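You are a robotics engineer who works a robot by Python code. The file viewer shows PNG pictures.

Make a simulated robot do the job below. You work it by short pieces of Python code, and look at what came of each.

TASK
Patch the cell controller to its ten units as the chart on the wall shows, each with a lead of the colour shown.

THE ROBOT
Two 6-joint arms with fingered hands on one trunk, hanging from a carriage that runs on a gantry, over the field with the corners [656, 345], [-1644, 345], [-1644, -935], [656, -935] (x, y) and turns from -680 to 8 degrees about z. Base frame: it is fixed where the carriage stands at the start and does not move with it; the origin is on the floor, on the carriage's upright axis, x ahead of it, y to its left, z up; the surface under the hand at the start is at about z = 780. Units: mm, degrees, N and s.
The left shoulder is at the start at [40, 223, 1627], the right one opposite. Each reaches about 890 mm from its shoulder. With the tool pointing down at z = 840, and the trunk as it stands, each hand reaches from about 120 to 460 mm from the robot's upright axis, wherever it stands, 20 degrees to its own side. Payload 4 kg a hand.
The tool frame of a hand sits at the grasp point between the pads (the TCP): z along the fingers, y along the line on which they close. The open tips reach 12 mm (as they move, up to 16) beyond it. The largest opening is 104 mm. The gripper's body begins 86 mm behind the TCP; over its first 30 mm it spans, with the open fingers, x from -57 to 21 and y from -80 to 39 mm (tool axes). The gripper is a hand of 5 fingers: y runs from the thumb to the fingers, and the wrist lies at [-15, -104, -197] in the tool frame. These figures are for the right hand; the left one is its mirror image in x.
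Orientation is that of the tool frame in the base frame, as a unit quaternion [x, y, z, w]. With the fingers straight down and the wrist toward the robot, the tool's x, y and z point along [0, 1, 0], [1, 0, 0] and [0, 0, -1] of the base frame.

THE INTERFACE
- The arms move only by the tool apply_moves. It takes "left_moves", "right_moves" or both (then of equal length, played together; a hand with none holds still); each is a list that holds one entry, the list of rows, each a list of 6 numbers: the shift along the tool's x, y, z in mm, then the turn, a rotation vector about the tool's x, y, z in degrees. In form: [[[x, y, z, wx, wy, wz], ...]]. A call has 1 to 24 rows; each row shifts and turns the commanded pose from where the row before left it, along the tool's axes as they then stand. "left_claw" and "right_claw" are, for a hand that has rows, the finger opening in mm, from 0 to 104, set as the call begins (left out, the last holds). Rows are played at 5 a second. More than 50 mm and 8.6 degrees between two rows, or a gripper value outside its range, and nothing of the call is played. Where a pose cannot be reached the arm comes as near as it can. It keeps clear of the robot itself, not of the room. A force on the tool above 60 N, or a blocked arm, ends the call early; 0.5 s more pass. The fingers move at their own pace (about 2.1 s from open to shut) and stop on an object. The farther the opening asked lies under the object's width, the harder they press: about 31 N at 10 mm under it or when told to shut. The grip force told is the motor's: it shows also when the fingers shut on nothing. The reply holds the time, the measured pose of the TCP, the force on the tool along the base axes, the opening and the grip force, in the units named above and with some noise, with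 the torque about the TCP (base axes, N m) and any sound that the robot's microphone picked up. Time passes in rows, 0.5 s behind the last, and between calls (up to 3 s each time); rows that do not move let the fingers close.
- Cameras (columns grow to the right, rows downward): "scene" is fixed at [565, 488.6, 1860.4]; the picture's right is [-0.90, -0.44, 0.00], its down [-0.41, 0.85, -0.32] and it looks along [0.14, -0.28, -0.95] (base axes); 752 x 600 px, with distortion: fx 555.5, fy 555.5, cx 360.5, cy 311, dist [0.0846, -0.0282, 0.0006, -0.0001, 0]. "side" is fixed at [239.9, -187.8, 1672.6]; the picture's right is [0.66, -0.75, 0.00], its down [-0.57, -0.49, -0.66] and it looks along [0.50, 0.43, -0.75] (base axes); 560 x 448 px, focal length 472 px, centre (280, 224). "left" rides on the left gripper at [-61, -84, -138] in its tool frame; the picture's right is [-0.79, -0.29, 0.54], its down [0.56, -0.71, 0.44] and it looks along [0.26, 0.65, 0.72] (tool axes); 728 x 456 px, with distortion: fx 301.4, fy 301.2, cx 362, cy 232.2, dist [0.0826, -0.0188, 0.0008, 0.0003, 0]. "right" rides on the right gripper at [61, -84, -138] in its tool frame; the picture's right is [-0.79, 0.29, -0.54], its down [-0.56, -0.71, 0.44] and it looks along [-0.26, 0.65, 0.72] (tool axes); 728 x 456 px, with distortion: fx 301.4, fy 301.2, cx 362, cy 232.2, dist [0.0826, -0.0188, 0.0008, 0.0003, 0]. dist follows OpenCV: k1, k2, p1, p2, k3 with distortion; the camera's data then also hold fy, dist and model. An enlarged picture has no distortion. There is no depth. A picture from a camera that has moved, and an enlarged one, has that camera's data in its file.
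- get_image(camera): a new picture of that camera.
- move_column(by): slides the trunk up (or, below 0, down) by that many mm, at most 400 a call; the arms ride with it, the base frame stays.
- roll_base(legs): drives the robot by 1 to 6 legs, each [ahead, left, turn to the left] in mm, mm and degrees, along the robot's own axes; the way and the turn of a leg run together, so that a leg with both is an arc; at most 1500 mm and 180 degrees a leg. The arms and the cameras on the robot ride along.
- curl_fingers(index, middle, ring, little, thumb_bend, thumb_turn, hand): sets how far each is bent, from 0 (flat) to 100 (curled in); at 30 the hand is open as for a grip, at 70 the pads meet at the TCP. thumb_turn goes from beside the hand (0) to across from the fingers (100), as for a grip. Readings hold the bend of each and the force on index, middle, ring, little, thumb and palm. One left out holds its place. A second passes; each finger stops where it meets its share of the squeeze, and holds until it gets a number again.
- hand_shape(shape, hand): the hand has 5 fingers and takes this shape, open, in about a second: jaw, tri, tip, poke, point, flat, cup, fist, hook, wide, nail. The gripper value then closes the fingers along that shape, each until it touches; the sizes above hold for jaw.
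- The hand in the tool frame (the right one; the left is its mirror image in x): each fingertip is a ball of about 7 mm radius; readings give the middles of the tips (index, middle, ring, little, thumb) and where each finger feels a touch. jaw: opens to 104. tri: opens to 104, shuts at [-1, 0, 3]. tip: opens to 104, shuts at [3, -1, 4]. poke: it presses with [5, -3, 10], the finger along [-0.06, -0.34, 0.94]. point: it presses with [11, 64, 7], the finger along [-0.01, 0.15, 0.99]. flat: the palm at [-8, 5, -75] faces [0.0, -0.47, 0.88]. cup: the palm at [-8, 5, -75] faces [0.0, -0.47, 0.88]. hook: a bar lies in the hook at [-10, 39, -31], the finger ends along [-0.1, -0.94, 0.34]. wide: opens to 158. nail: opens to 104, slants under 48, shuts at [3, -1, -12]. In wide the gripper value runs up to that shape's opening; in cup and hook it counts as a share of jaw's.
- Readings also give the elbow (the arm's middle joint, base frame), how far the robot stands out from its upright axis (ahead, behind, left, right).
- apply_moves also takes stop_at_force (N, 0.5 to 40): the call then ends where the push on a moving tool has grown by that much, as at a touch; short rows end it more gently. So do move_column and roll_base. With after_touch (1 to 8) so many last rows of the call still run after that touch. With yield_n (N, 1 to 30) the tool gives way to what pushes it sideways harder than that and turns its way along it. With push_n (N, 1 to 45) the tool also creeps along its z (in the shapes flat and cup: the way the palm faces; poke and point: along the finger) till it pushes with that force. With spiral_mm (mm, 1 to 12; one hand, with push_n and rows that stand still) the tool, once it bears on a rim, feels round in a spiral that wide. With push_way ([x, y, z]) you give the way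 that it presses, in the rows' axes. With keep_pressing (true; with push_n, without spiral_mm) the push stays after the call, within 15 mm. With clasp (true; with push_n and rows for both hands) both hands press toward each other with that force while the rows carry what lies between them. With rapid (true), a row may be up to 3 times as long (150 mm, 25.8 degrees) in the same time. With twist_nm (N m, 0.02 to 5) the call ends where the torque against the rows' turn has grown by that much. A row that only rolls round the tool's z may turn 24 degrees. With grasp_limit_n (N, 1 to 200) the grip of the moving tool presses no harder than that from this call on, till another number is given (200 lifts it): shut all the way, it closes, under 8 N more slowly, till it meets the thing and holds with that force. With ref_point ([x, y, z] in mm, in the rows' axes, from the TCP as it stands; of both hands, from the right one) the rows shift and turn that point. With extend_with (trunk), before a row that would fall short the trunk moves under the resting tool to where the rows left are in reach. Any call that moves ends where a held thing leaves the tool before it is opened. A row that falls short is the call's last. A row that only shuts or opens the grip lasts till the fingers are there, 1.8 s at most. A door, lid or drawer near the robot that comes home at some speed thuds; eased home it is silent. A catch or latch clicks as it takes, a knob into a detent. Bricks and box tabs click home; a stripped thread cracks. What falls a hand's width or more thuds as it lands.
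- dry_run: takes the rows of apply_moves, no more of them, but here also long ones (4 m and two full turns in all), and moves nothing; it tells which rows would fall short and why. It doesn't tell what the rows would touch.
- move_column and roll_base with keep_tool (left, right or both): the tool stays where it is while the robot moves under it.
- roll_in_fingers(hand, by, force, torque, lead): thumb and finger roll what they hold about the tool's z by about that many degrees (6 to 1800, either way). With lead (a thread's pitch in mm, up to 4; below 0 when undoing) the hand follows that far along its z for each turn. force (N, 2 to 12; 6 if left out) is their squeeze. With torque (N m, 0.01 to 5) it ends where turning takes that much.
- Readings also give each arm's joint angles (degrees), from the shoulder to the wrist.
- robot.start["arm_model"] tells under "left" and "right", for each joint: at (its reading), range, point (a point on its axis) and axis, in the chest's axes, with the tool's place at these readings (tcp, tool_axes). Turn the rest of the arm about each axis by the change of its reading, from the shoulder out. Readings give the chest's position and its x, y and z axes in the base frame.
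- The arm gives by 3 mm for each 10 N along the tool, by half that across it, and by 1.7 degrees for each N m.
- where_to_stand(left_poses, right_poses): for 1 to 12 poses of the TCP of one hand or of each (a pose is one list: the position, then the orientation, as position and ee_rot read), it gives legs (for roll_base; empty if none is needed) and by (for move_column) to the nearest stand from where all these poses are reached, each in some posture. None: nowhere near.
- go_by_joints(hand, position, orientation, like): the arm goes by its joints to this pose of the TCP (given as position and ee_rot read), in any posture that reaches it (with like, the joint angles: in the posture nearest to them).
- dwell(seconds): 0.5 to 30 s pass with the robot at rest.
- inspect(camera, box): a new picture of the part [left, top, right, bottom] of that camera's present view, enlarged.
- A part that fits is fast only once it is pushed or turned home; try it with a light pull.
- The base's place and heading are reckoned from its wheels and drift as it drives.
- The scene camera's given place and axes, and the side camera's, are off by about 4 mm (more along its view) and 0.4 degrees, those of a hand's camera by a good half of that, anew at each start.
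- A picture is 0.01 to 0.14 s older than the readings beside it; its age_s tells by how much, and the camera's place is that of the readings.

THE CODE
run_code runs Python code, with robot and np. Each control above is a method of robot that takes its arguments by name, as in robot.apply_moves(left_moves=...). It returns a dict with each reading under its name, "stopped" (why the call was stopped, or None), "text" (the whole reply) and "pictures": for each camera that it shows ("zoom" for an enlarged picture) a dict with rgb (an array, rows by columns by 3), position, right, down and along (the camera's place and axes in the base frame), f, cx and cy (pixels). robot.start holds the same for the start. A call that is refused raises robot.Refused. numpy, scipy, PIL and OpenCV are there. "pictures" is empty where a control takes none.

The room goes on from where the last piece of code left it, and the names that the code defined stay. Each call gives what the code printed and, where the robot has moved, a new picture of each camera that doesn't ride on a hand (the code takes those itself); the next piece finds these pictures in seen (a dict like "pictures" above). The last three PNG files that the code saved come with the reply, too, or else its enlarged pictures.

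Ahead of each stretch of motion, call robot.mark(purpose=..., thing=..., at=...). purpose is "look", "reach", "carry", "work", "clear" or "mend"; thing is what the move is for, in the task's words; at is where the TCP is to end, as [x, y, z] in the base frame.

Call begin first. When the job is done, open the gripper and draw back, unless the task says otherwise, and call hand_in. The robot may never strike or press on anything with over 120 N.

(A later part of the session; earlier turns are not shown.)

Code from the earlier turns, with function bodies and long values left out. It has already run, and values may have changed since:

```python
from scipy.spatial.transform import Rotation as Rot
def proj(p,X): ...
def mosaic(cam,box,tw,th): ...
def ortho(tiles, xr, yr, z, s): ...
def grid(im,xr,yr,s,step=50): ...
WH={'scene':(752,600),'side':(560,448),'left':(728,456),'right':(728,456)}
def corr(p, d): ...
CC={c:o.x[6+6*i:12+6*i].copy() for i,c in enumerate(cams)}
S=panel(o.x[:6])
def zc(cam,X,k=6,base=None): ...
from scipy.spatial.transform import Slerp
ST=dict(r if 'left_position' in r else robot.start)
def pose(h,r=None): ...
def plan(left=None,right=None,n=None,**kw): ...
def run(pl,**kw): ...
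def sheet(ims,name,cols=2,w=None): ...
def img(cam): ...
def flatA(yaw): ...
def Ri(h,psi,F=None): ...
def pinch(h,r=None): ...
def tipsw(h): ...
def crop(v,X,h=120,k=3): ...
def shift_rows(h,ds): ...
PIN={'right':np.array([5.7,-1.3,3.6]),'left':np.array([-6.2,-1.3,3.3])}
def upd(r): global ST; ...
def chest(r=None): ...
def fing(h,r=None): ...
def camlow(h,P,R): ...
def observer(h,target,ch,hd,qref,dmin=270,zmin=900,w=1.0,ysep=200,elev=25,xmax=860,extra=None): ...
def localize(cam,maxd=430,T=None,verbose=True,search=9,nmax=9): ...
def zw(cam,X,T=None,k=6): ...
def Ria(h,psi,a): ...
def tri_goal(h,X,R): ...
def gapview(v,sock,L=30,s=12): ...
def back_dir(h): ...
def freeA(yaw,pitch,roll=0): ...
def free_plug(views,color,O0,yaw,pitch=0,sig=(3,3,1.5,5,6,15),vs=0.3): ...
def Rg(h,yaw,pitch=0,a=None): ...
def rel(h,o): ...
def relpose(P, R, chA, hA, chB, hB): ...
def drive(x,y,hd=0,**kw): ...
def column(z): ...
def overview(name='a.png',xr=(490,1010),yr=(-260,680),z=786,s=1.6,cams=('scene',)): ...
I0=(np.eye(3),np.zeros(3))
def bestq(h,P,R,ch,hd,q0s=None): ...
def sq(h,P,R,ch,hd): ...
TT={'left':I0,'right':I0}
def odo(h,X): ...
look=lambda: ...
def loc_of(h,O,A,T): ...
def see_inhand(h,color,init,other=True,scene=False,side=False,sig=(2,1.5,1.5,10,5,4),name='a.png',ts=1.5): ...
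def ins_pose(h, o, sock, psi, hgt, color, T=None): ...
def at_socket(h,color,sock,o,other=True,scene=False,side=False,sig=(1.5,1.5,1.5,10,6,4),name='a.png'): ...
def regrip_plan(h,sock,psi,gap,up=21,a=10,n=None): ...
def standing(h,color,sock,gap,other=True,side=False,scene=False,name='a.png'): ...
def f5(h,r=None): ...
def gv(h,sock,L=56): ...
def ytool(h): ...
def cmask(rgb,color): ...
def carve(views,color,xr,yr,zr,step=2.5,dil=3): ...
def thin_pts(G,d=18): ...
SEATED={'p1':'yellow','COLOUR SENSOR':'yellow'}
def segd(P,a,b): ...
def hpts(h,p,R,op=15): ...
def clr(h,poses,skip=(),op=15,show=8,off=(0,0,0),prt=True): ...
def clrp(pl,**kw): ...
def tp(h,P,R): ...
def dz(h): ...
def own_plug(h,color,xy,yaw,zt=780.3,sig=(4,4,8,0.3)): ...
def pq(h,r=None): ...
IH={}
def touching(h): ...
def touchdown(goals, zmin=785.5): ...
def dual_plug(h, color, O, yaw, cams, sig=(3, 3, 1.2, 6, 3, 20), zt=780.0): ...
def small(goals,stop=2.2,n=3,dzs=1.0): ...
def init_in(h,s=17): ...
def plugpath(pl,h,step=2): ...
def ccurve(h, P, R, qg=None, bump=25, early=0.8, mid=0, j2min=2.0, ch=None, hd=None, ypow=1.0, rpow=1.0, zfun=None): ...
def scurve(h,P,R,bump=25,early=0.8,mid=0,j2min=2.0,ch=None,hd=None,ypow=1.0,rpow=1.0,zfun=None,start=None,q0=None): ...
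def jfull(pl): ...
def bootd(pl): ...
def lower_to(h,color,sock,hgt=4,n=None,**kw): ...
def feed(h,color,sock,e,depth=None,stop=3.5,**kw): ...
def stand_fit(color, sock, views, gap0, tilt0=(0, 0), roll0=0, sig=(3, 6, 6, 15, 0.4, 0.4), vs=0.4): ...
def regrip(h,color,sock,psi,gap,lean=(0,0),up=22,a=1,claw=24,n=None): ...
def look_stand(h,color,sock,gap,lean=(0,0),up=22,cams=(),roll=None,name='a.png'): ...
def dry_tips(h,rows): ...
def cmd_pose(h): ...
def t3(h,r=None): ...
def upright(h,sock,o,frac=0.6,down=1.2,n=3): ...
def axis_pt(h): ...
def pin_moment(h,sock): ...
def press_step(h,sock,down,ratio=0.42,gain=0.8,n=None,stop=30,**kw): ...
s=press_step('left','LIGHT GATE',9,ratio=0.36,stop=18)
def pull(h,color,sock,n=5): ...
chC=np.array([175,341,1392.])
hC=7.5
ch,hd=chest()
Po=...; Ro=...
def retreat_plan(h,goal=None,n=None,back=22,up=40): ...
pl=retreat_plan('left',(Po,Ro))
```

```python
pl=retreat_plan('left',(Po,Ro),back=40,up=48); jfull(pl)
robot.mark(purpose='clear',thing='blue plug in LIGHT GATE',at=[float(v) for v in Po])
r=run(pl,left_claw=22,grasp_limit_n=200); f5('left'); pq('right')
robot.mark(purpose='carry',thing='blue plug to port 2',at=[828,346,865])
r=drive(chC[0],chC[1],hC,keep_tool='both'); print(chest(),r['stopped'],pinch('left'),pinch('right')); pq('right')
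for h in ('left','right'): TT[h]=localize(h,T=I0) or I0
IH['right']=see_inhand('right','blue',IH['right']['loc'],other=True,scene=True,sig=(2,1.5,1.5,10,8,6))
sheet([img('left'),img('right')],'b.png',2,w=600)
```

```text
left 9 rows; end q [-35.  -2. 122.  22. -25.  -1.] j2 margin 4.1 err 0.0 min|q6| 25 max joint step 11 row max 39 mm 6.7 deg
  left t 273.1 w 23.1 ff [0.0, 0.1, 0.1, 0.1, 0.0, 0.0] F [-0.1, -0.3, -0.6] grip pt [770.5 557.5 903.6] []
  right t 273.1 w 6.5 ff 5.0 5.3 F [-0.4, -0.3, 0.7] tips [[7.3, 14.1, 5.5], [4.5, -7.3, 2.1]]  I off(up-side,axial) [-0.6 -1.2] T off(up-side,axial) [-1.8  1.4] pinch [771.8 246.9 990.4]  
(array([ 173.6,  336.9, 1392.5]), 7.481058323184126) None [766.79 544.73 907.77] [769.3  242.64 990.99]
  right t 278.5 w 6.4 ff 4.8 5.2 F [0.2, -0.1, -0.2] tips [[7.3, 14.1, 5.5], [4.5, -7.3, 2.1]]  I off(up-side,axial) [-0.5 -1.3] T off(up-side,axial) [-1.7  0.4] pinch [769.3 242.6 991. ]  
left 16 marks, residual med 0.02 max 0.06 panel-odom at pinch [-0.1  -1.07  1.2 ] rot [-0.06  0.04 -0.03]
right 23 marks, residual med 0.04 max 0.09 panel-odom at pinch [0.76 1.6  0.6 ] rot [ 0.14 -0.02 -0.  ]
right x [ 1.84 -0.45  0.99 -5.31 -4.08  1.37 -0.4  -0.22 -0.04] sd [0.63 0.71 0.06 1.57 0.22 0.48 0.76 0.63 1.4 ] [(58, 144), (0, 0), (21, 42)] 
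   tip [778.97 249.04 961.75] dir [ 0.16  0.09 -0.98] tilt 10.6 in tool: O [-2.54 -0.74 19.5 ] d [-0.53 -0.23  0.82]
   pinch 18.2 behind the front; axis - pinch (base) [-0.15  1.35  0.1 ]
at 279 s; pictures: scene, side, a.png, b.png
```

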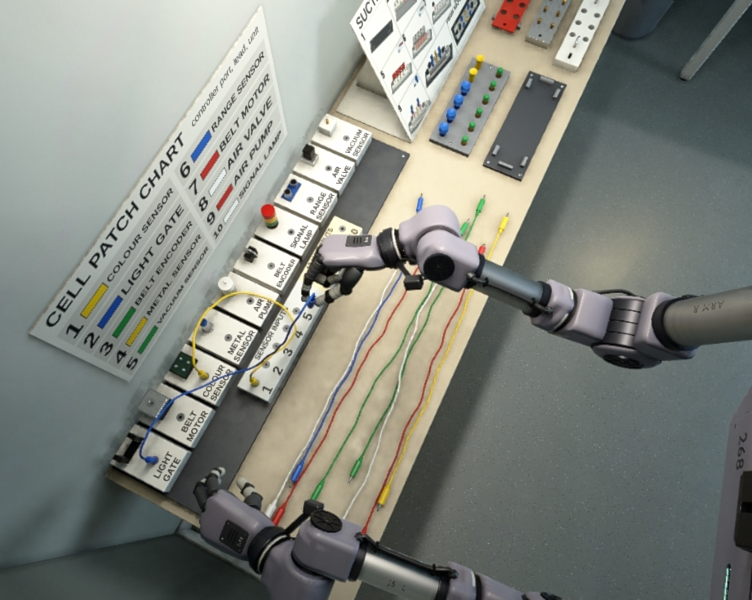

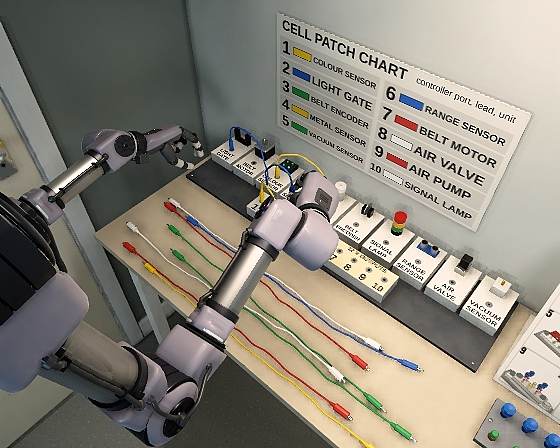

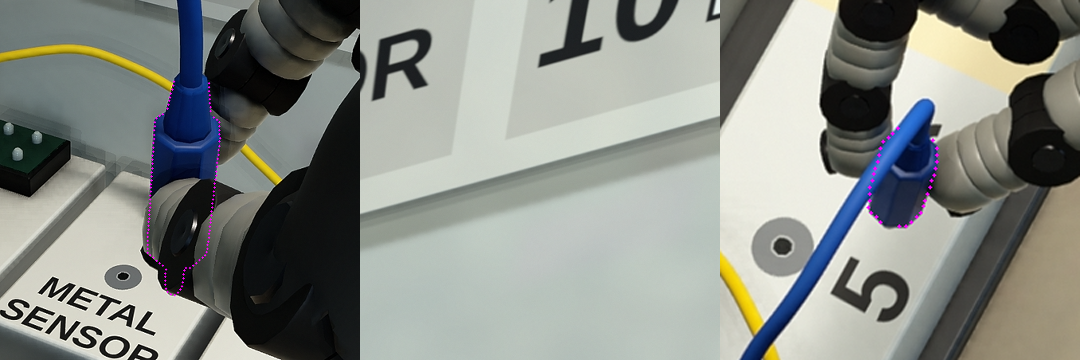

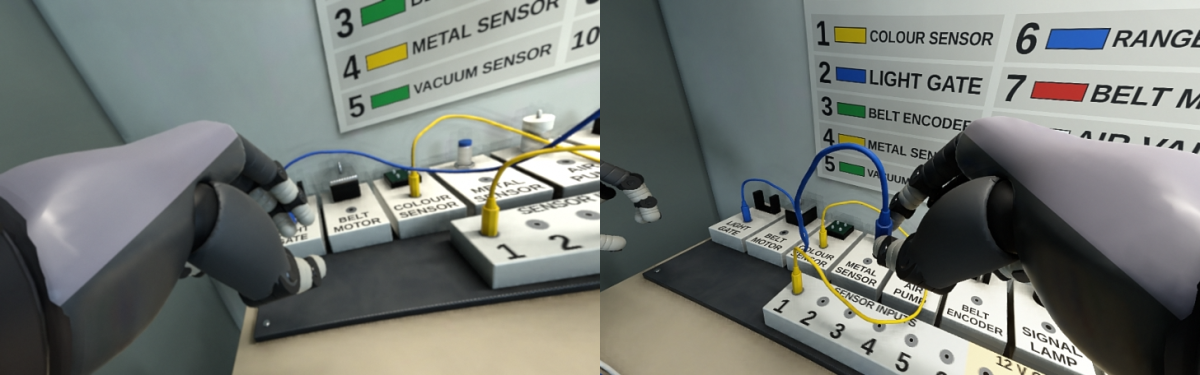

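```python
ch,hd=chest()
for ps in (90,100,110,120):
    P_,R_=ins_pose('right',IH['right'],'p2',ps,5,'blue'); print('ins',ps,sq('right',P_,R_,ch,hd),end=' '); clr('right',[tp('right',P_-[0,0,11],R_)],op=11)
for a in (2,7,12):
  print('a',a,[ (ps,sq('right',tri_goal('right',S['p2']+[0,0,25],Ria('right',ps,a)),Ria('right',ps,a),ch,hd)) for ps in (100,115,130)])
```

```text
ins 90 [ 22 -10  60  23 -29  -1] e0 j2    right clear: >8
ins 100 [ 26  -6  56  39 -36 -17] e0 j8    right clear: >8
ins 110 [ 33  -3  47  52 -43 -32] e0 j14    right clear: >8
ins 120 [ 48   0  20  67 -47 -54] e2 j21    right clear: >8
a 2 [(100, '[ 33 -18  41 -25 -38  17] e0 j-1'), (115, '[ 35 -16  44  -5 -41 -10] e0 j2'), (130, '[ 38 -13  41  12 -46 -33] e0 j6')]
a 7 [(100, '[ 33 -17  44 -15 -39  13] e0 j-0'), (115, '[ 35 -14  44   3 -43 -12] e0 j4'), (130, '[ 41 -11  37  19 -48 -34] e0 j9')]
a 12 [(100, '[ 33 -15  46  -7 -39   9] e0 j1'), (115, '[ 37 -12  43  12 -44 -15] e0 j6'), (130, '[ 45  -9  31  27 -48 -37] e0 j12')]
at 279 s; pictures: none, as the robot has not moved
```

```python
P_,R_=ins_pose('right',IH['right'],'p2',98,20,'blue'); P0_,R0=pinch('right'),pose('right')[1]
Rm=Slerp([0,1],Rot.from_matrix(np.array([R0,R_])))(0.8).as_matrix()
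pl=plan(right=[(np.array([822,318,965.]),Rm),(P_+[6,-3,45],R_),(P_,R_)],n=11); jfull(pl); clr('right',pl['right'],op=11,show=15)
r=run(pl); pq('right')
IH['right']=at_socket('right','blue','p2',IH['right'],scene=True,sig=(1.5,1.5,1.5,10,8,5)); sheet([img('left'),img('right')],'b.png',2,w=600)
```

```text
right 11 rows; end q [ 24.  -7.  61.  33. -37. -11.] j2 margin 5.0 err 0.0 min|q6| 37 max joint step 5 row max 23 mm 1.7 deg
   right clear: >15
  right t 279.8 w 0.0 ff 0.0 0.0 F [-0.1, -0.4, -0.3] tips [[5.6, 9.6, 4.0], [5.7, -1.2, 0.2]]  pinch [801.2 286.3 982.6] stopped in row 5 (right hand): the held thing left the tool; the commanded pose is now the measured one 
right 23 marks, residual med 0.16 max 0.57 panel-odom at pinch [-1.27  1.52  0.09] rot [-0.13 -0.59 -0.13]
left 16 marks, residual med 0.02 max 0.08 panel-odom at pinch [-0.21 -1.16  1.05] rot [-0.04  0.03 -0.02]
right x [-1.37  1.65 -0.15 -0.29  2.48 10.96  0.    0.    0.  ] sd [1.4  1.35 1.36 9.96 2.76 2.77 0.7  0.7  0.7 ] [(6, 120), (0, 44)] 
   tip [813.25 296.32 955.03] dir [ 0.25  0.18 -0.95] tilt 17.7 in tool: O [-0.14  3.86 20.25] d [-0.45 -0.06  0.89]
   pinch 18.8 behind the front; axis - pinch (base) [0.3  3.03 0.64]
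   tip - socket [-19.35 -53.   133.06]
at 281 s; pictures: scene, side, a.png, b.png
```

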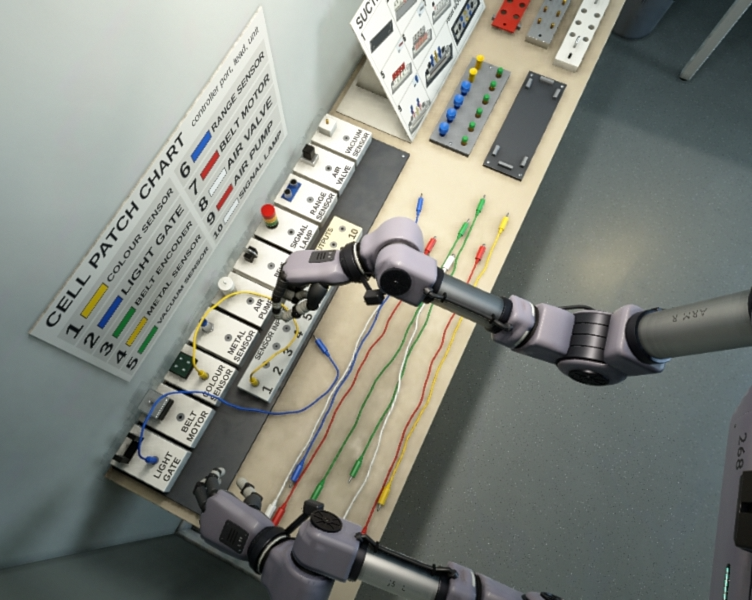

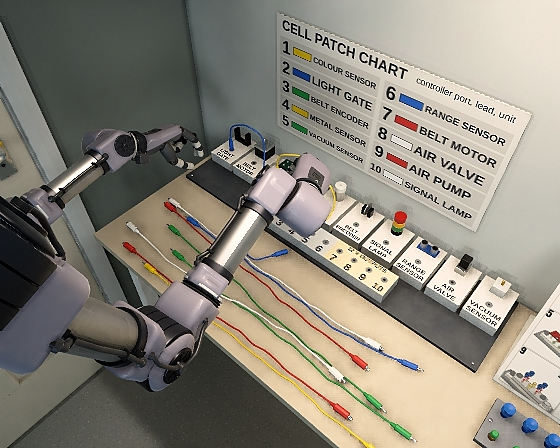

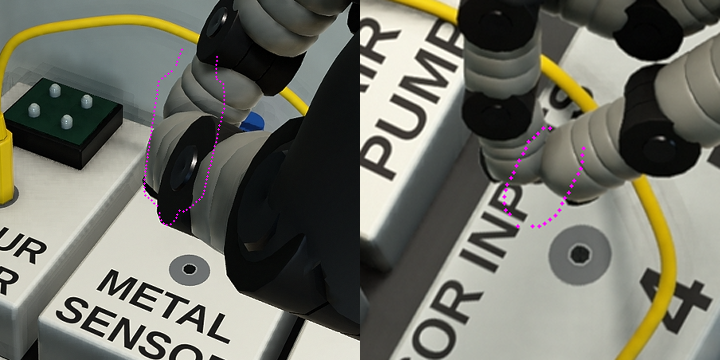

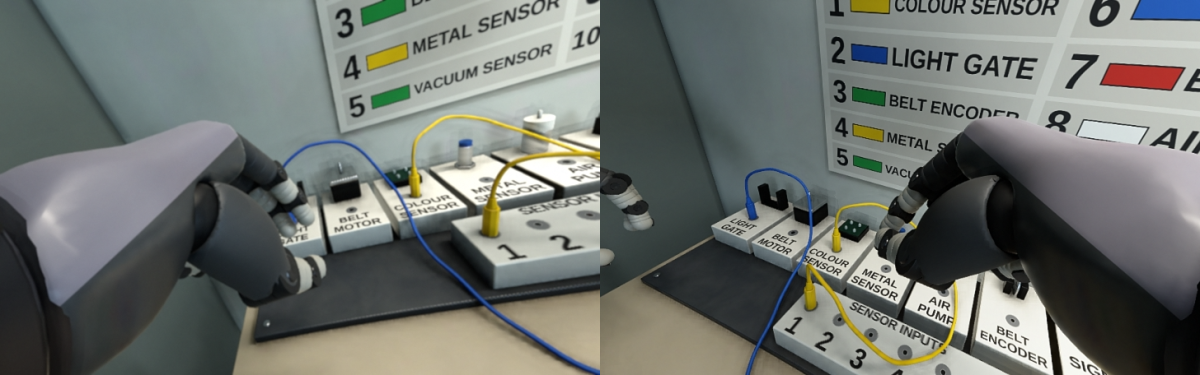

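```python
def patchmap(xr,yr,z=782,s=4,cams=('scene','side'),name='a.png',step=20):
    out=[]
    for cam in cams:
        b=corr(img(cam),CC[cam]); cs=proj(b,np.array([[x,y,z] for x in xr for y in yr])); W,H=WH[cam]
        box=[max(0,cs[:,0].min()),max(0,cs[:,1].min()),min(W,cs[:,0].max()),min(H,cs[:,1].max())]
        T=[corr(t,CC[cam]) for t in mosaic(cam,box,W/6,H/6)]; out.append(ortho(T,xr,yr,z,s))
    sheet([grid(o,xr,yr,s,step) for o in out],name,1); return out
o=patchmap((640,830),(170,470),s=3.2)
```

```text
at 281 s; pictures: a.png
```

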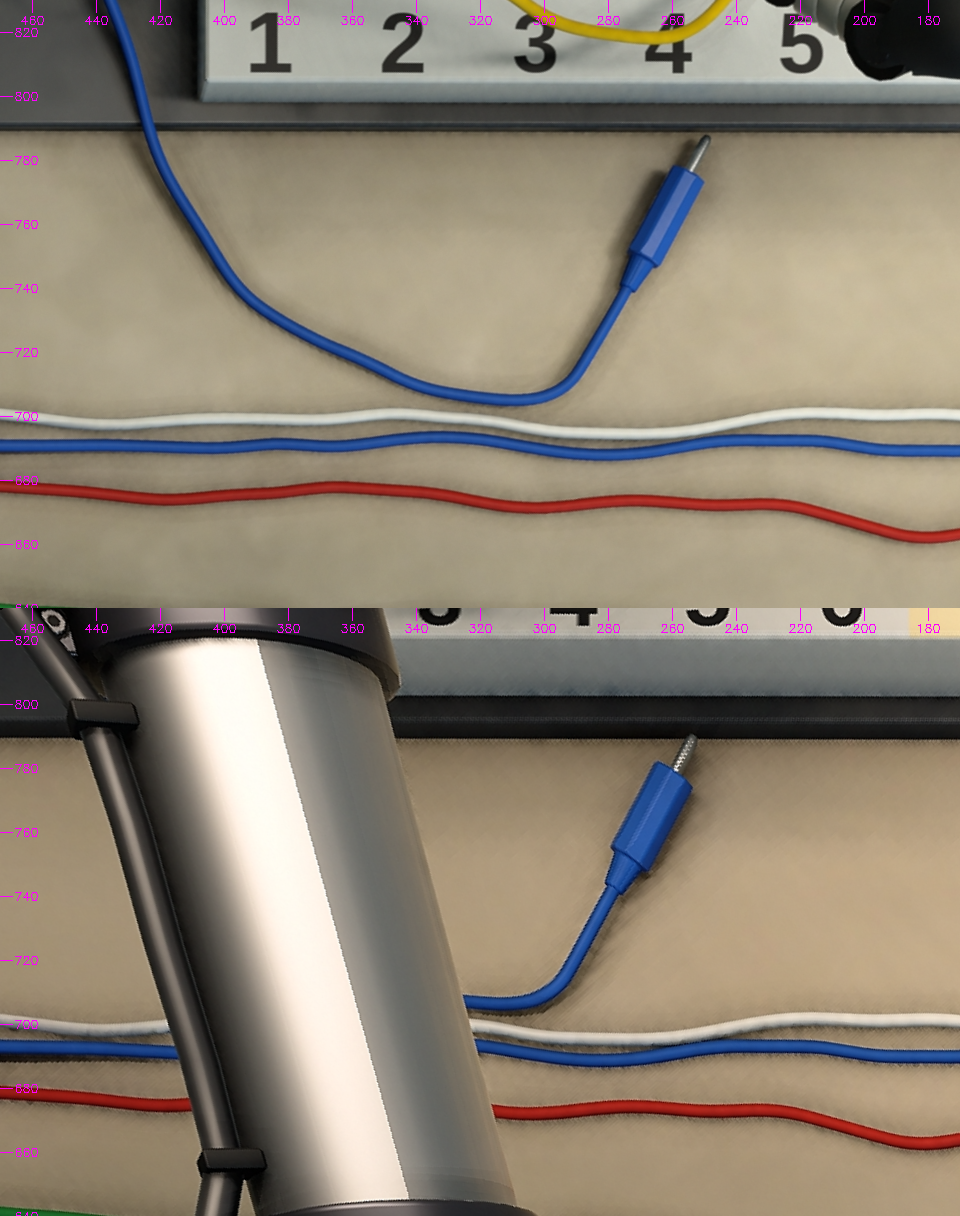

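```python
vs=[zw('scene',[765,260,786]),zw('side',[765,260,786])]
oB=free_plug(vs,'blue',[775,256,785.5],-27,0,sig=(4,4,1,6,2,20),vs=0.6); Pm=oB['O']-oB['A'][:,0]*17; print(Pm); sheet(oB['ov'],'a.png',2)
ch,hd=chest()
for yaw in (oB['yaw'],-20):
    R=Rg('right',yaw,0); print(yaw,sq('right',Pm+[0,0,2],R,ch,hd),sq('right',Pm+[0,0,25],R,ch,hd),camlow('right',Pm+[0,0,2],R)); clr('right',[tp('right',Pm+[0,0,2],R)])
for yaw in (-15,-8,0):
    R=Rg('right',yaw,0); P=np.array([682,262,787.5]); print(yaw,sq('right',P,R,ch,hd),camlow('right',P,R))
```

```text
blue front [774.65 256.24 786.54] yaw -28.0 pitch 0.7 roll -6.5 sd [0.25 0.2  0.68 0.28 0.67 1.8 ] [(72, 85), (61, 73)]
[759.63 264.21 786.74]
-27.968087014155145 [   6  -15   61   11    2 -100] e1 j-4 [  4 -16  65  -4  -1 -86] e2 j-5 (array([576.63, 253.79, 803.37]), np.float64(788.7836706334324))
   right clear: table/ttip 2 @0
-20 [   4  -10   70   49  -12 -136] e0 j1 [   3  -12   75   37  -14 -125] e0 j-0 (array([579.84, 228.52, 803.37]), np.float64(788.7836706334324))
   right clear: table/ttip 2 @0
-15 [  -9  -10   85   56  -19 -144] e0 j1 (array([506.  , 210.78, 802.13]), np.float64(787.5408871426057))
-8 [  -8   -6   85   62  -26 -149] e0 j5 (array([513.56, 189.71, 802.13]), np.float64(787.5408871426057))
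0 [  -6   -2   84   69  -34 -153] e0 j9 (array([525.26, 166.97, 802.13]), np.float64(787.5408871426057))
at 281 s; pictures: a.png
```

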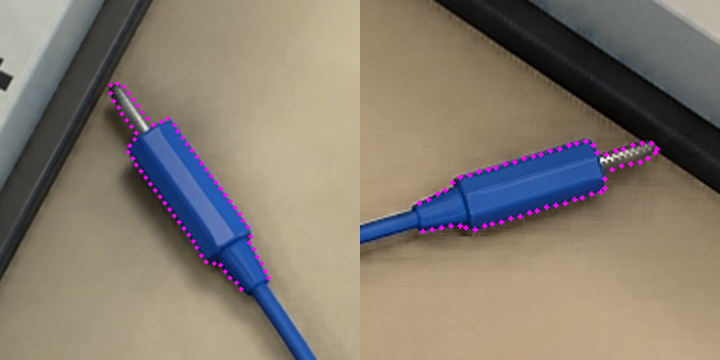

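```python
P=Pm+[0,0,1.5]
for c in ((173.6,336.9,1392),(173.6,343,1350),(120,343,1392),(120,343,1350),(120,343,1320),(173.6,343,1320)):
    print(c,[(yaw,sq('right',P,Rg('right',yaw,0),c,7.6)) for yaw in (-26,-20,-14)],'press',sq('right',S['p2']+[0,0,25],Ria('right',118,6),c,7.6))
for c in ((260,100,1392),(300,60,1392),(300,100,1420)):
    print('left',c,sq('left',P,Rg('left',-28,0),c,0),sq('left',[682,262,787.5],Rg('left',-5,0),c,0),[(ps,sq('left',S['p2']+[0,0,25],Ri('left',ps),c,0)) for ps in (15,90)],[(ps,sq('left',S['p2']+[0,0,25],Ria('left',ps,3),c,0)) for ps in (90,)])
```

```text
(173.6, 336.9, 1392) [(-26, '[  6 -14  56 -13   6 -75] e0 j-3'), (-20, '[   4  -10   71   49  -12 -135] e0 j1'), (-14, '[   4   -7   72   58  -19 -143] e0 j4')] press [ 37 -13  43   6 -43 -17] e0 j5
(173.6, 343, 1350) [(-26, '[   2  -16   75   12   -9 -101] e0 j-4'), (-20, '[   1  -12   80   31  -17 -119] e0 j-1'), (-14, '[   1   -9   82   43  -23 -128] e0 j3')] press [ 34 -13  55   5 -53 -16] e0 j4
(120, 343, 1392) [(-26, '[ 17 -12  43  -5   8 -80] e0 j-1'), (-20, '[  14   -7   59   60  -11 -143] e0 j4'), (-14, '[  15   -4   59   68  -18 -150] e0 j7')] press [ 53 -10  13  14 -28 -22] e16 j10
(120, 343, 1350) [(-26, '[ 11 -13  63   8  -6 -95] e0 j-2'), (-20, '[  11  -10   69   34  -15 -119] e0 j1'), (-14, '[  11   -7   71   46  -22 -130] e0 j4')] press [ 53 -11  21  12 -38 -19] e0 j10
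(120, 343, 1320) [(-26, '[  9 -15  70   3 -11 -91] e0 j-3'), (-20, '[   9  -12   75   24  -19 -111] e0 j-0'), (-14, '[   9   -8   77   37  -25 -121] e0 j3')] press [ 48 -11  37   8 -48 -16] e0 j10
(173.6, 343, 1320) [(-26, '[  0 -17  82   7 -14 -98] e0 j-6'), (-20, '[   0  -14   86   24  -21 -113] e0 j-2'), (-14, '[   0  -10   88   35  -27 -122] e0 j1')] press [ 33 -14  61   4 -59 -15] e0 j3
left (260, 100, 1392) [ 15  11  34 -87  71 -19] e0 j22 [ -14    7   91   81  -46 -160] e0 j18 [(15, '[ 11 -11  66 -55 -53 109] e0 j0'), (90, '[ 15  10  75  39 -52  -3] e0 j21')] [(90, '[ 14  -1  78   2 -53   0] e0 j11')]
left (300, 60, 1392) [  8  16  41 -83  74 -19] e0 j27 [ -20   15   94   91  -44 -164] e0 j25 [(15, '[  4  -8  76 -49 -53 104] e0 j4'), (90, '[  8  17  82  45 -52  -2] e0 j28')] [(90, '[  7   5  87   8 -55   0] e0 j17')]
left (300, 100, 1420) [ 10  11  33 -85  71 -24] e0 j22 [ -17    8   88   88  -45 -170] e0 j19 [(15, '[  5 -11  68 -58 -50 112] e0 j0'), (90, '[  8  11  78  40 -49  -4] e0 j22')] [(90, '[  7  -1  81   2 -50   0] e0 j11')]
at 281 s; pictures: none, as the robot has not moved
```

```python
robot.mark(purpose='mend',thing='blue lead, loose plug',at=[float(v) for v in odo('right',Pm)])
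r=upd(robot.curl_fingers(hand='right',index=63.5,thumb_bend=65,thumb_turn=95.3)); fing('right')
TT['right']=localize('right',T=I0) or I0
Rp=Rg('right',-17,0); Pg=odo('right',Pm)+[0,0,20]-Rp[:,1]*1.3
qg,_,_=bestq('right',Pg,Rp,*chest(),q0s=[[4,-9,0,72,54,-16,-139]]); print(qg)
pl=plan(right=ccurve('right',Pg,Rp,qg,bump=25,early=1.0,mid=-25,j2min=1.5)); jfull(pl); clr('right',pl['right'],show=25); print(np.array([p+R@PIN['right'] for p,R in pl['right'][::2]]).round(0).tolist())
```

```text
right bend [63.0, 93.0, 95.0, 96.0, 65.0, 97.0] tips [6.9, 15.3, 3.9] [6.1, -15.6, 3.8] ff 0.0 0.1 w 16.4 grip 0.0 F [0.6, -0.7, -1.0] touch [] tipsw [[816.6, 290.2, 988.6], [787.8, 285.9, 978.3]] 
right 19 marks, residual med 0.05 max 0.10 panel-odom at pinch [1.56 1.82 0.77] rot [ 0.12 -0.03  0.03]
[   2.36   -9.68    0.     76.08   46.06  -17.5  -132.43]
  right 15 rows; end q [   2.  -10.   76.   46.  -17. -132.] j2 margin 1.9 err 0.0 min|q6| 17 max joint step 12 row max 18 mm 7.6 deg
   right clear: table/ttip 19 @14
[[797.0, 286.0, 979.0], [780.0, 282.0, 965.0], [766.0, 279.0, 947.0], [756.0, 275.0, 925.0], [751.0, 271.0, 899.0], [751.0, 267.0, 867.0], [754.0, 264.0, 833.0], [758.0, 261.0, 806.0]]
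at 281 s; pictures: scene, side, 1976_zoom.png, 1977_zoom.png, 1978_zoom.png
```

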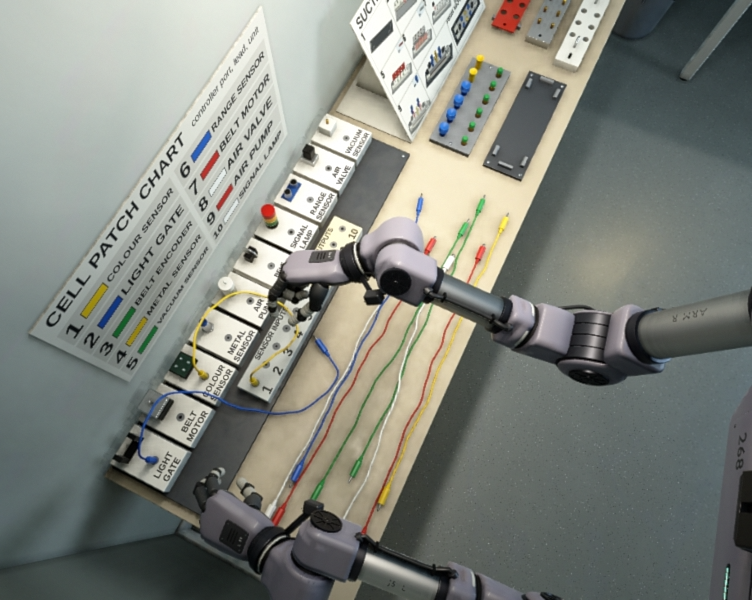

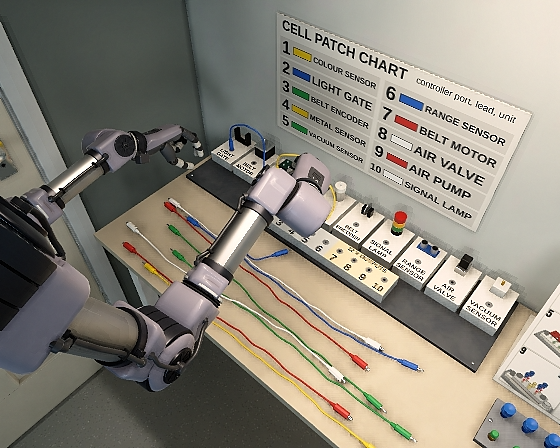

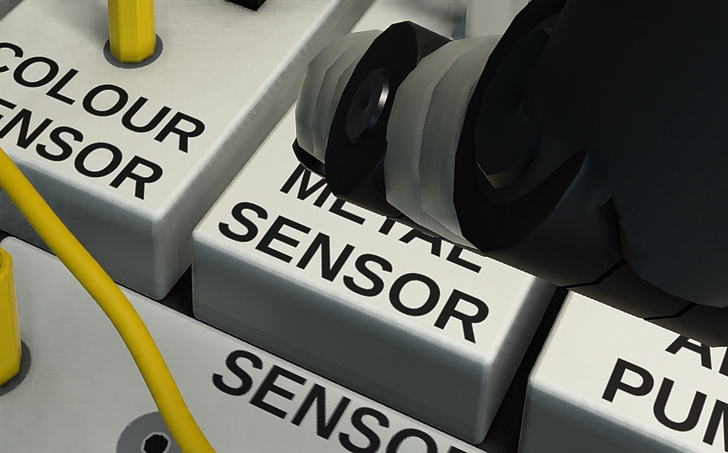

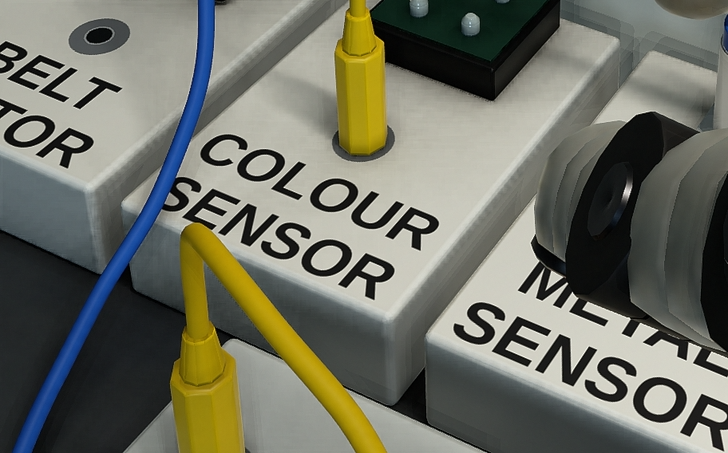

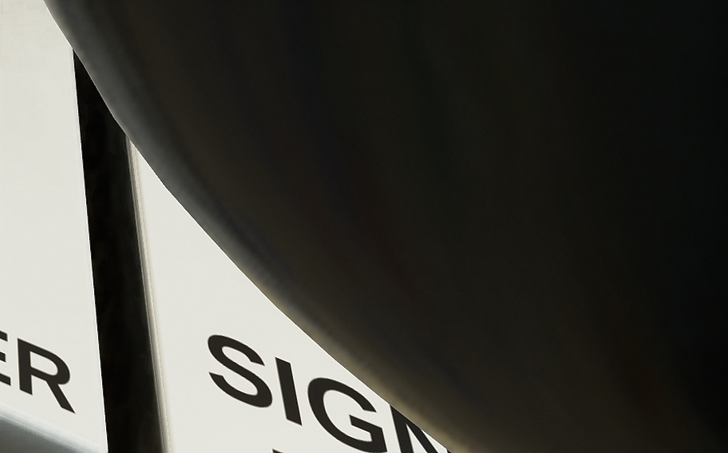

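```python
r=run(pl); fing('right'); TT['right']=localize('right',T=TT['right']) or TT['right']
aR=dual_plug('right','blue',oB['O'],oB['yaw'],['side','scene']); sheet(aR['ov'],'a.png',3)
print(odo('right',Pm),pinch('right'))
```

```text
right bend [63.0, 93.0, 95.0, 96.0, 65.0, 97.0] tips [6.9, 15.3, 3.9] [6.1, -15.6, 3.8] ff 0.0 0.1 w 16.7 grip 0.0 F [0.3, -0.2, -0.3] touch [] tipsw [[762.7, 278.9, 804.8], [754.7, 249.0, 805.0]] 
right only 0 marks
blue front [771.83 255.94 786.89] yaw -28.3 pitch -0.1 roll 1.7 sd [0.54 0.13 0.1  0.44 0.15 1.86] [(124, 145), (28, 71), (23, 85)]
    mid [756.9 264.  786.9]
[757.96 262.   786.05] [758.49 262.8  805.66]
at 285 s; pictures: scene, side, a.png
```

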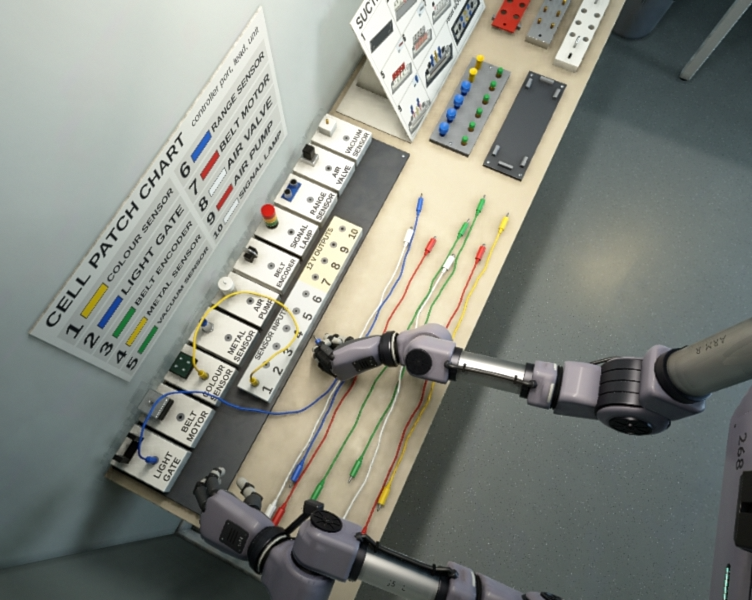

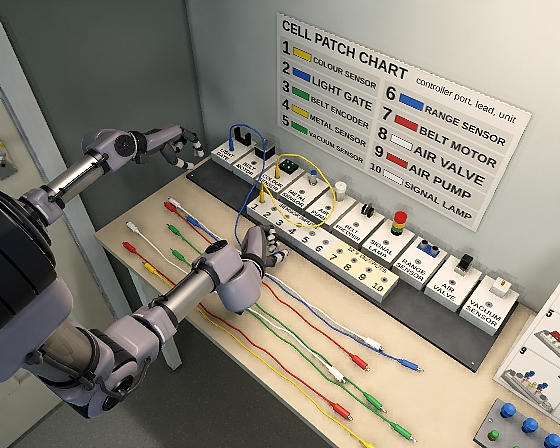

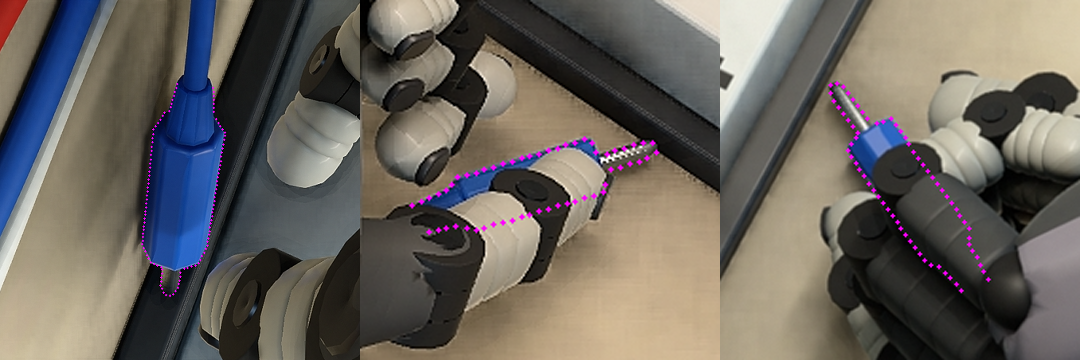

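```python
robot.mark(purpose='reach',thing='blue lead, loose plug',at=[756,261,788])
pl=plan(right=[(np.array([756.2,261.4,792.]),Rp)],n=3); r=run(pl)
r=small({'right':([756.2,261.4],Rp)},n=5,dzs=1.4); fing('right')
if not touching('right'): r=small({'right':([756.2,261.4],Rp)},n=3,dzs=1.0); fing('right')
r=upd(robot.curl_fingers(hand='right',index=67,thumb_bend=69.5,thumb_turn=95.5)); pq('right'); print(r['right_bend'])
sheet([crop(zc('right',pinch('right'),4),pinch('right'),200,1),crop(zc('side',pinch('right')),pinch('right'),100,2)],'a.png',2)
```

```text
right bend [63.0, 93.0, 95.0, 96.0, 63.0, 97.0] tips [6.9, 15.3, 3.9] [6.8, -15.6, 2.6] ff 0.3 0.7 w 16.7 grip 0.2 F [-0.4, -0.4, 0.9] touch [[10.0, -18.8, 12.6]] tipsw [[759.9, 277.9, 787.0], [750.7, 248.3, 787.2]] stopped in row 5 (right hand): the force on the tool changed by as much as was asked; the commanded pose now lies on the row's line, as far along as the tool got
  right t 288.7 w 7.7 ff 2.5 5.4 F [-0.3, 0.5, 3.1] tips [[7.2, 11.7, 3.5], [6.8, -10.9, 4.3]]  I off(up-side,axial) [-0.4 -0.1] T off(up-side,axial) [-3.5  2.3] pinch [756.1 263.1 789.1]  
[67.0, 93.0, 95.0, 96.0, 69.0, 97.0]
at 289 s; pictures: scene, side, a.png
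```

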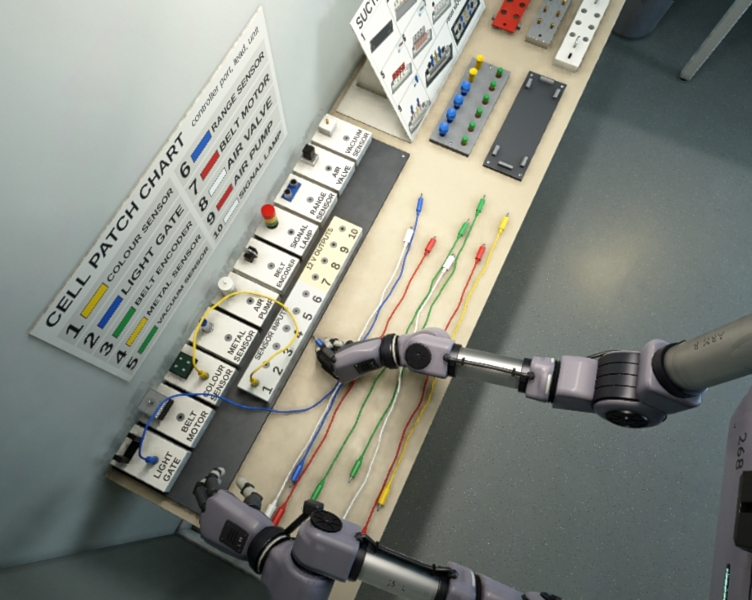

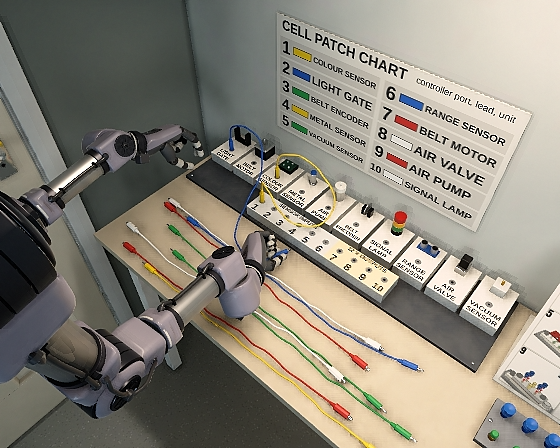

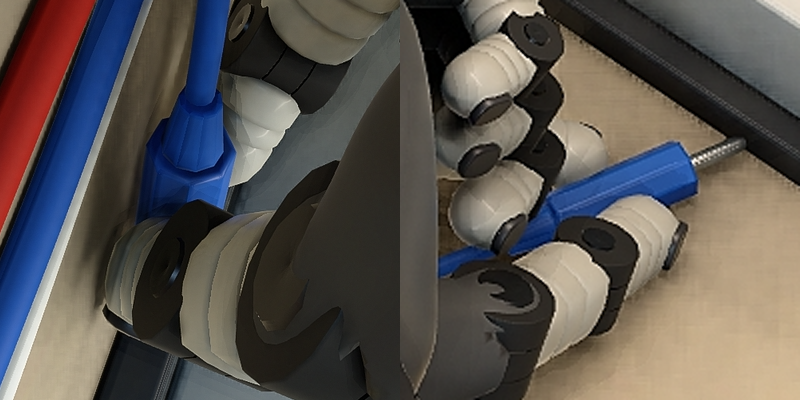

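```python
robot.mark(purpose='carry',thing='blue plug, deeper into the pinch',at=[679,234,788])
P=pinch('right'); R5=Rg('right',-6,0)
pl=plan(right=[(P+[-2,0,9],Rp),(np.array([720,248,812.]),Rg('right',-11,0)),(np.array([678.7,233.5,799.]),R5)],n=8); jfull(pl); clr('right',pl['right'],show=6)
r=run(pl); pq('right')
IH['right']=see_inhand('right','blue',init_in('right'),other=False,side=True,scene=True,sig=(3,1.5,1.5,12,5,8))
o=patchmap((640,730),(170,300),s=4,name='b.png')
```

```text
right 8 rows; end q [ -10.   -2.   89.   64.  -30. -146.] j2 margin 2.3 err 0.0 min|q6| 16 max joint step 5 row max 15 mm 2.0 deg
   right clear: >6
  right t 291.2 w 7.6 ff 2.4 2.5 F [0.4, 0.0, -0.8] tips [[5.5, 9.8, 2.5], [10.2, -12.2, 3.6]]  I off(up-side,axial) [-2.  -1.1] T off(up-side,axial) [-0.2  1.2] pinch [678.5 231.5 799.3]  
right x [  1.08  -0.44  -0.54 -11.44   0.23  -3.74  -0.79  -0.57  -0.62] sd [0.92 0.65 0.12 1.8  0.26 0.48 0.97 0.53 0.46] [(42, 126), (39, 86), (33, 72)] 
   tip [709.5  227.5  795.95] dir [ 0.99 -0.17 -0.01] tilt 89.5 in tool: O [ 0.91 -3.33 19.7 ] d [-0.45 -0.1   0.89]
   pinch 18.1 behind the front; axis - pinch (base) [-0.07 -0.36 -1.34]
at 291 s; pictures: scene, side, a.png, b.png
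```

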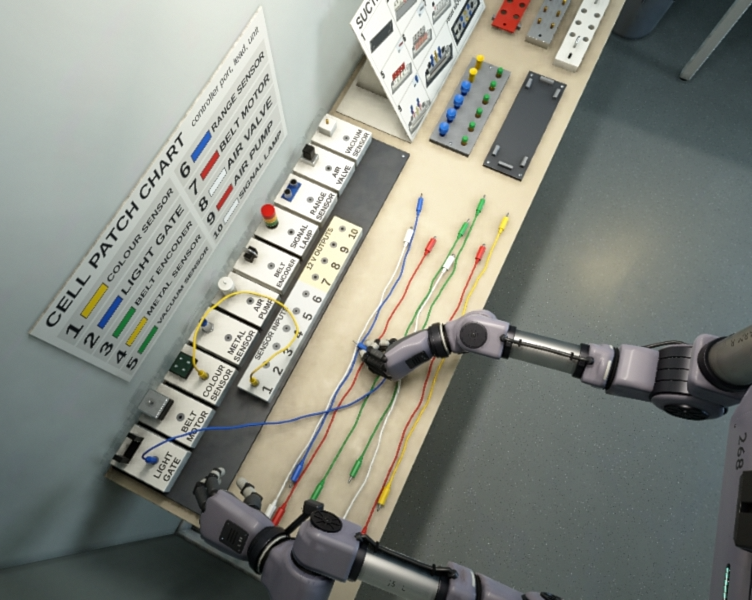

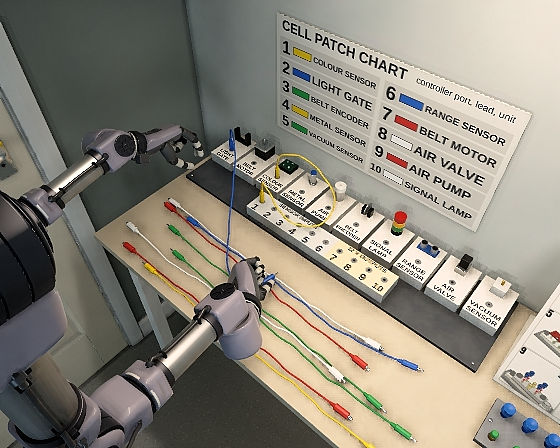

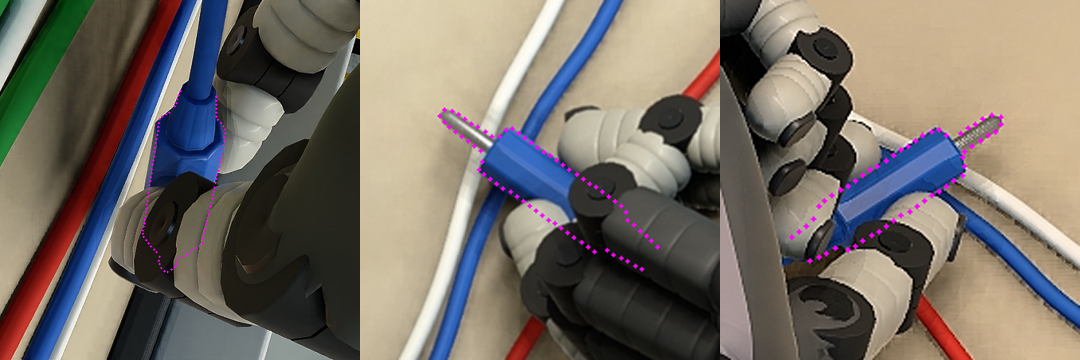

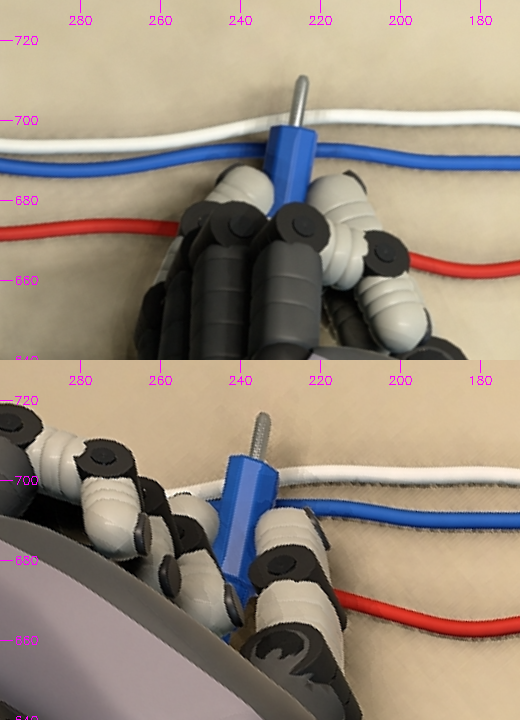

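```python
r=upd(robot.apply_moves(right_moves=shift_rows('right',[[2,0,-2.5],[1.3,0,-2.5],[0,0,-2.5],[0,0,-2],[0,0,-2],[0,0,-1.5]]),stop_at_force=7)); pq('right')
IH['right']=see_inhand('right','blue',IH['right']['loc'],other=False,side=True,scene=True,sig=(2,1.5,2.5,12,5,5))
```

```text
right t 293.1 w 7.6 ff 2.1 2.0 F [1.1, 0.7, -0.9] tips [[7.6, 13.2, 5.4], [1.9, -9.6, 3.6]]  I off(up-side,axial) [3.4 0.2] T off(up-side,axial) [-2.6  0.6] pinch [681.5 230.5 789.2] stopped in row 6 (right hand): the held thing left the tool; the commanded pose is now the measured one 
right x [ 0.99  2.15  6.27 -0.87 -2.56  2.18  1.5  -0.45 -0.  ] sd [0.77 0.61 0.09 1.53 0.27 0.43 0.86 0.49 0.46] [(48, 120), (47, 87), (35, 72)] 
   tip [716.59 231.19 793.3 ] dir [ 0.99 -0.12  0.03] tilt 91.6 in tool: O [-5.3   0.79 18.09] d [-0.48 -0.05  0.87]
   pinch 16.8 behind the front; axis - pinch (base) [-0.09 -0.2   2.23]
at 293 s; pictures: scene, side, a.png
```

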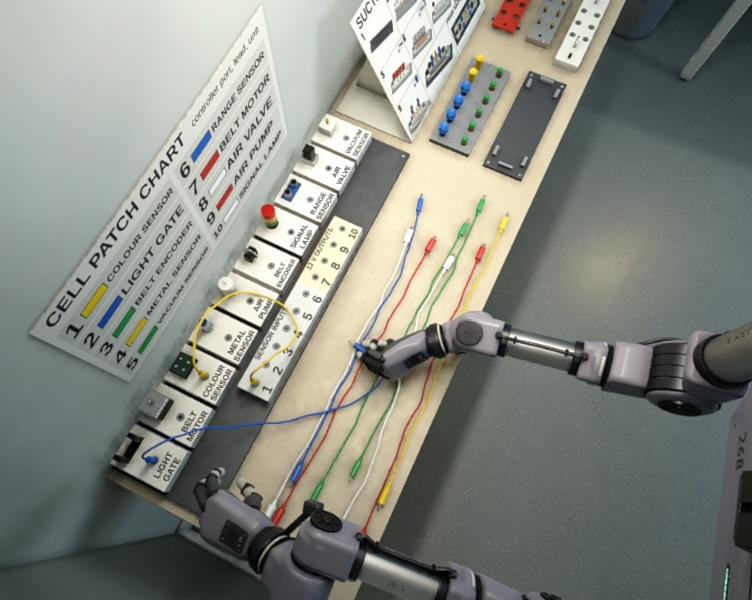

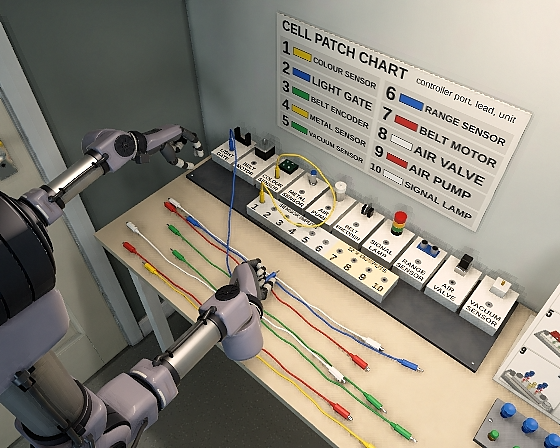

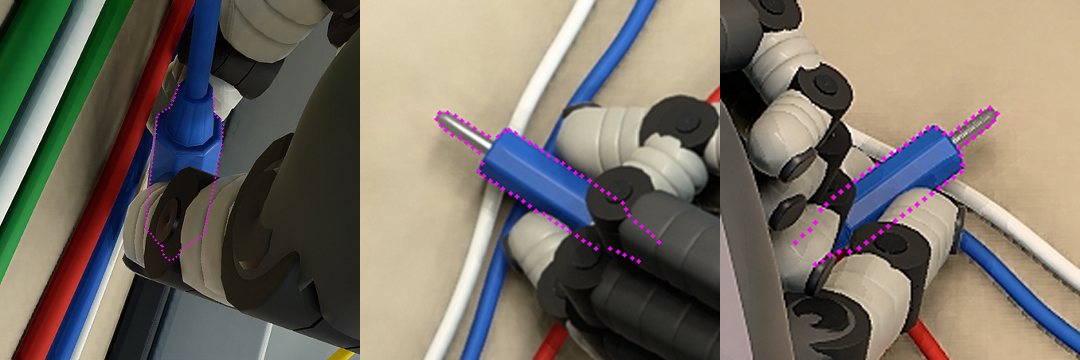

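```python
r=upd(robot.curl_fingers(hand='right',index=64.5,thumb_bend=66,thumb_turn=95.5)); fing('right')
O=IH['right']['O']; off=odo('right',O)-O
vs=[zc('right',odo('right',O)-flatA(-7)[:,0]*20,4)]
for c in ('scene','side'):
    v=dict(zc(c,O-flatA(-7)[:,0]*10,6)); v['position']=np.array(v['position'])+[off[0],off[1],0]; vs.append(v)
aR=free_plug(vs,'blue',odo('right',O)-[0,0,1.5],-7,0,sig=(3,3,2.5,6,5,20),vs=1.2); sheet(aR['ov'],'a.png',3)
m=np.array(tipsw('right')).mean(0); s=(aR['O']-m)@aR['A'][:,0]; print(s,aR['O']-aR['A'][:,0]*s-m)
```

```text
right bend [64.0, 93.0, 95.0, 96.0, 62.0, 99.0] tips [7.0, 14.8, 4.6] [3.2, -23.9, 4.4] ff 0.0 0.1 w 24.3 grip 0.1 F [0.4, 0.7, 0.0] touch [] tipsw [[683.0, 246.5, 787.9], [681.7, 207.8, 790.8]] 
blue front [698.52 227.5  789.91] yaw -19.0 pitch -0.0 roll 7.3 sd [0.57 0.26 0.08 0.42 0.15 1.91] [(97, 148), (34, 87), (40, 74)]
15.173843836478802 [1.82 5.29 0.56]
at 294 s; pictures: scene, side, a.png
```

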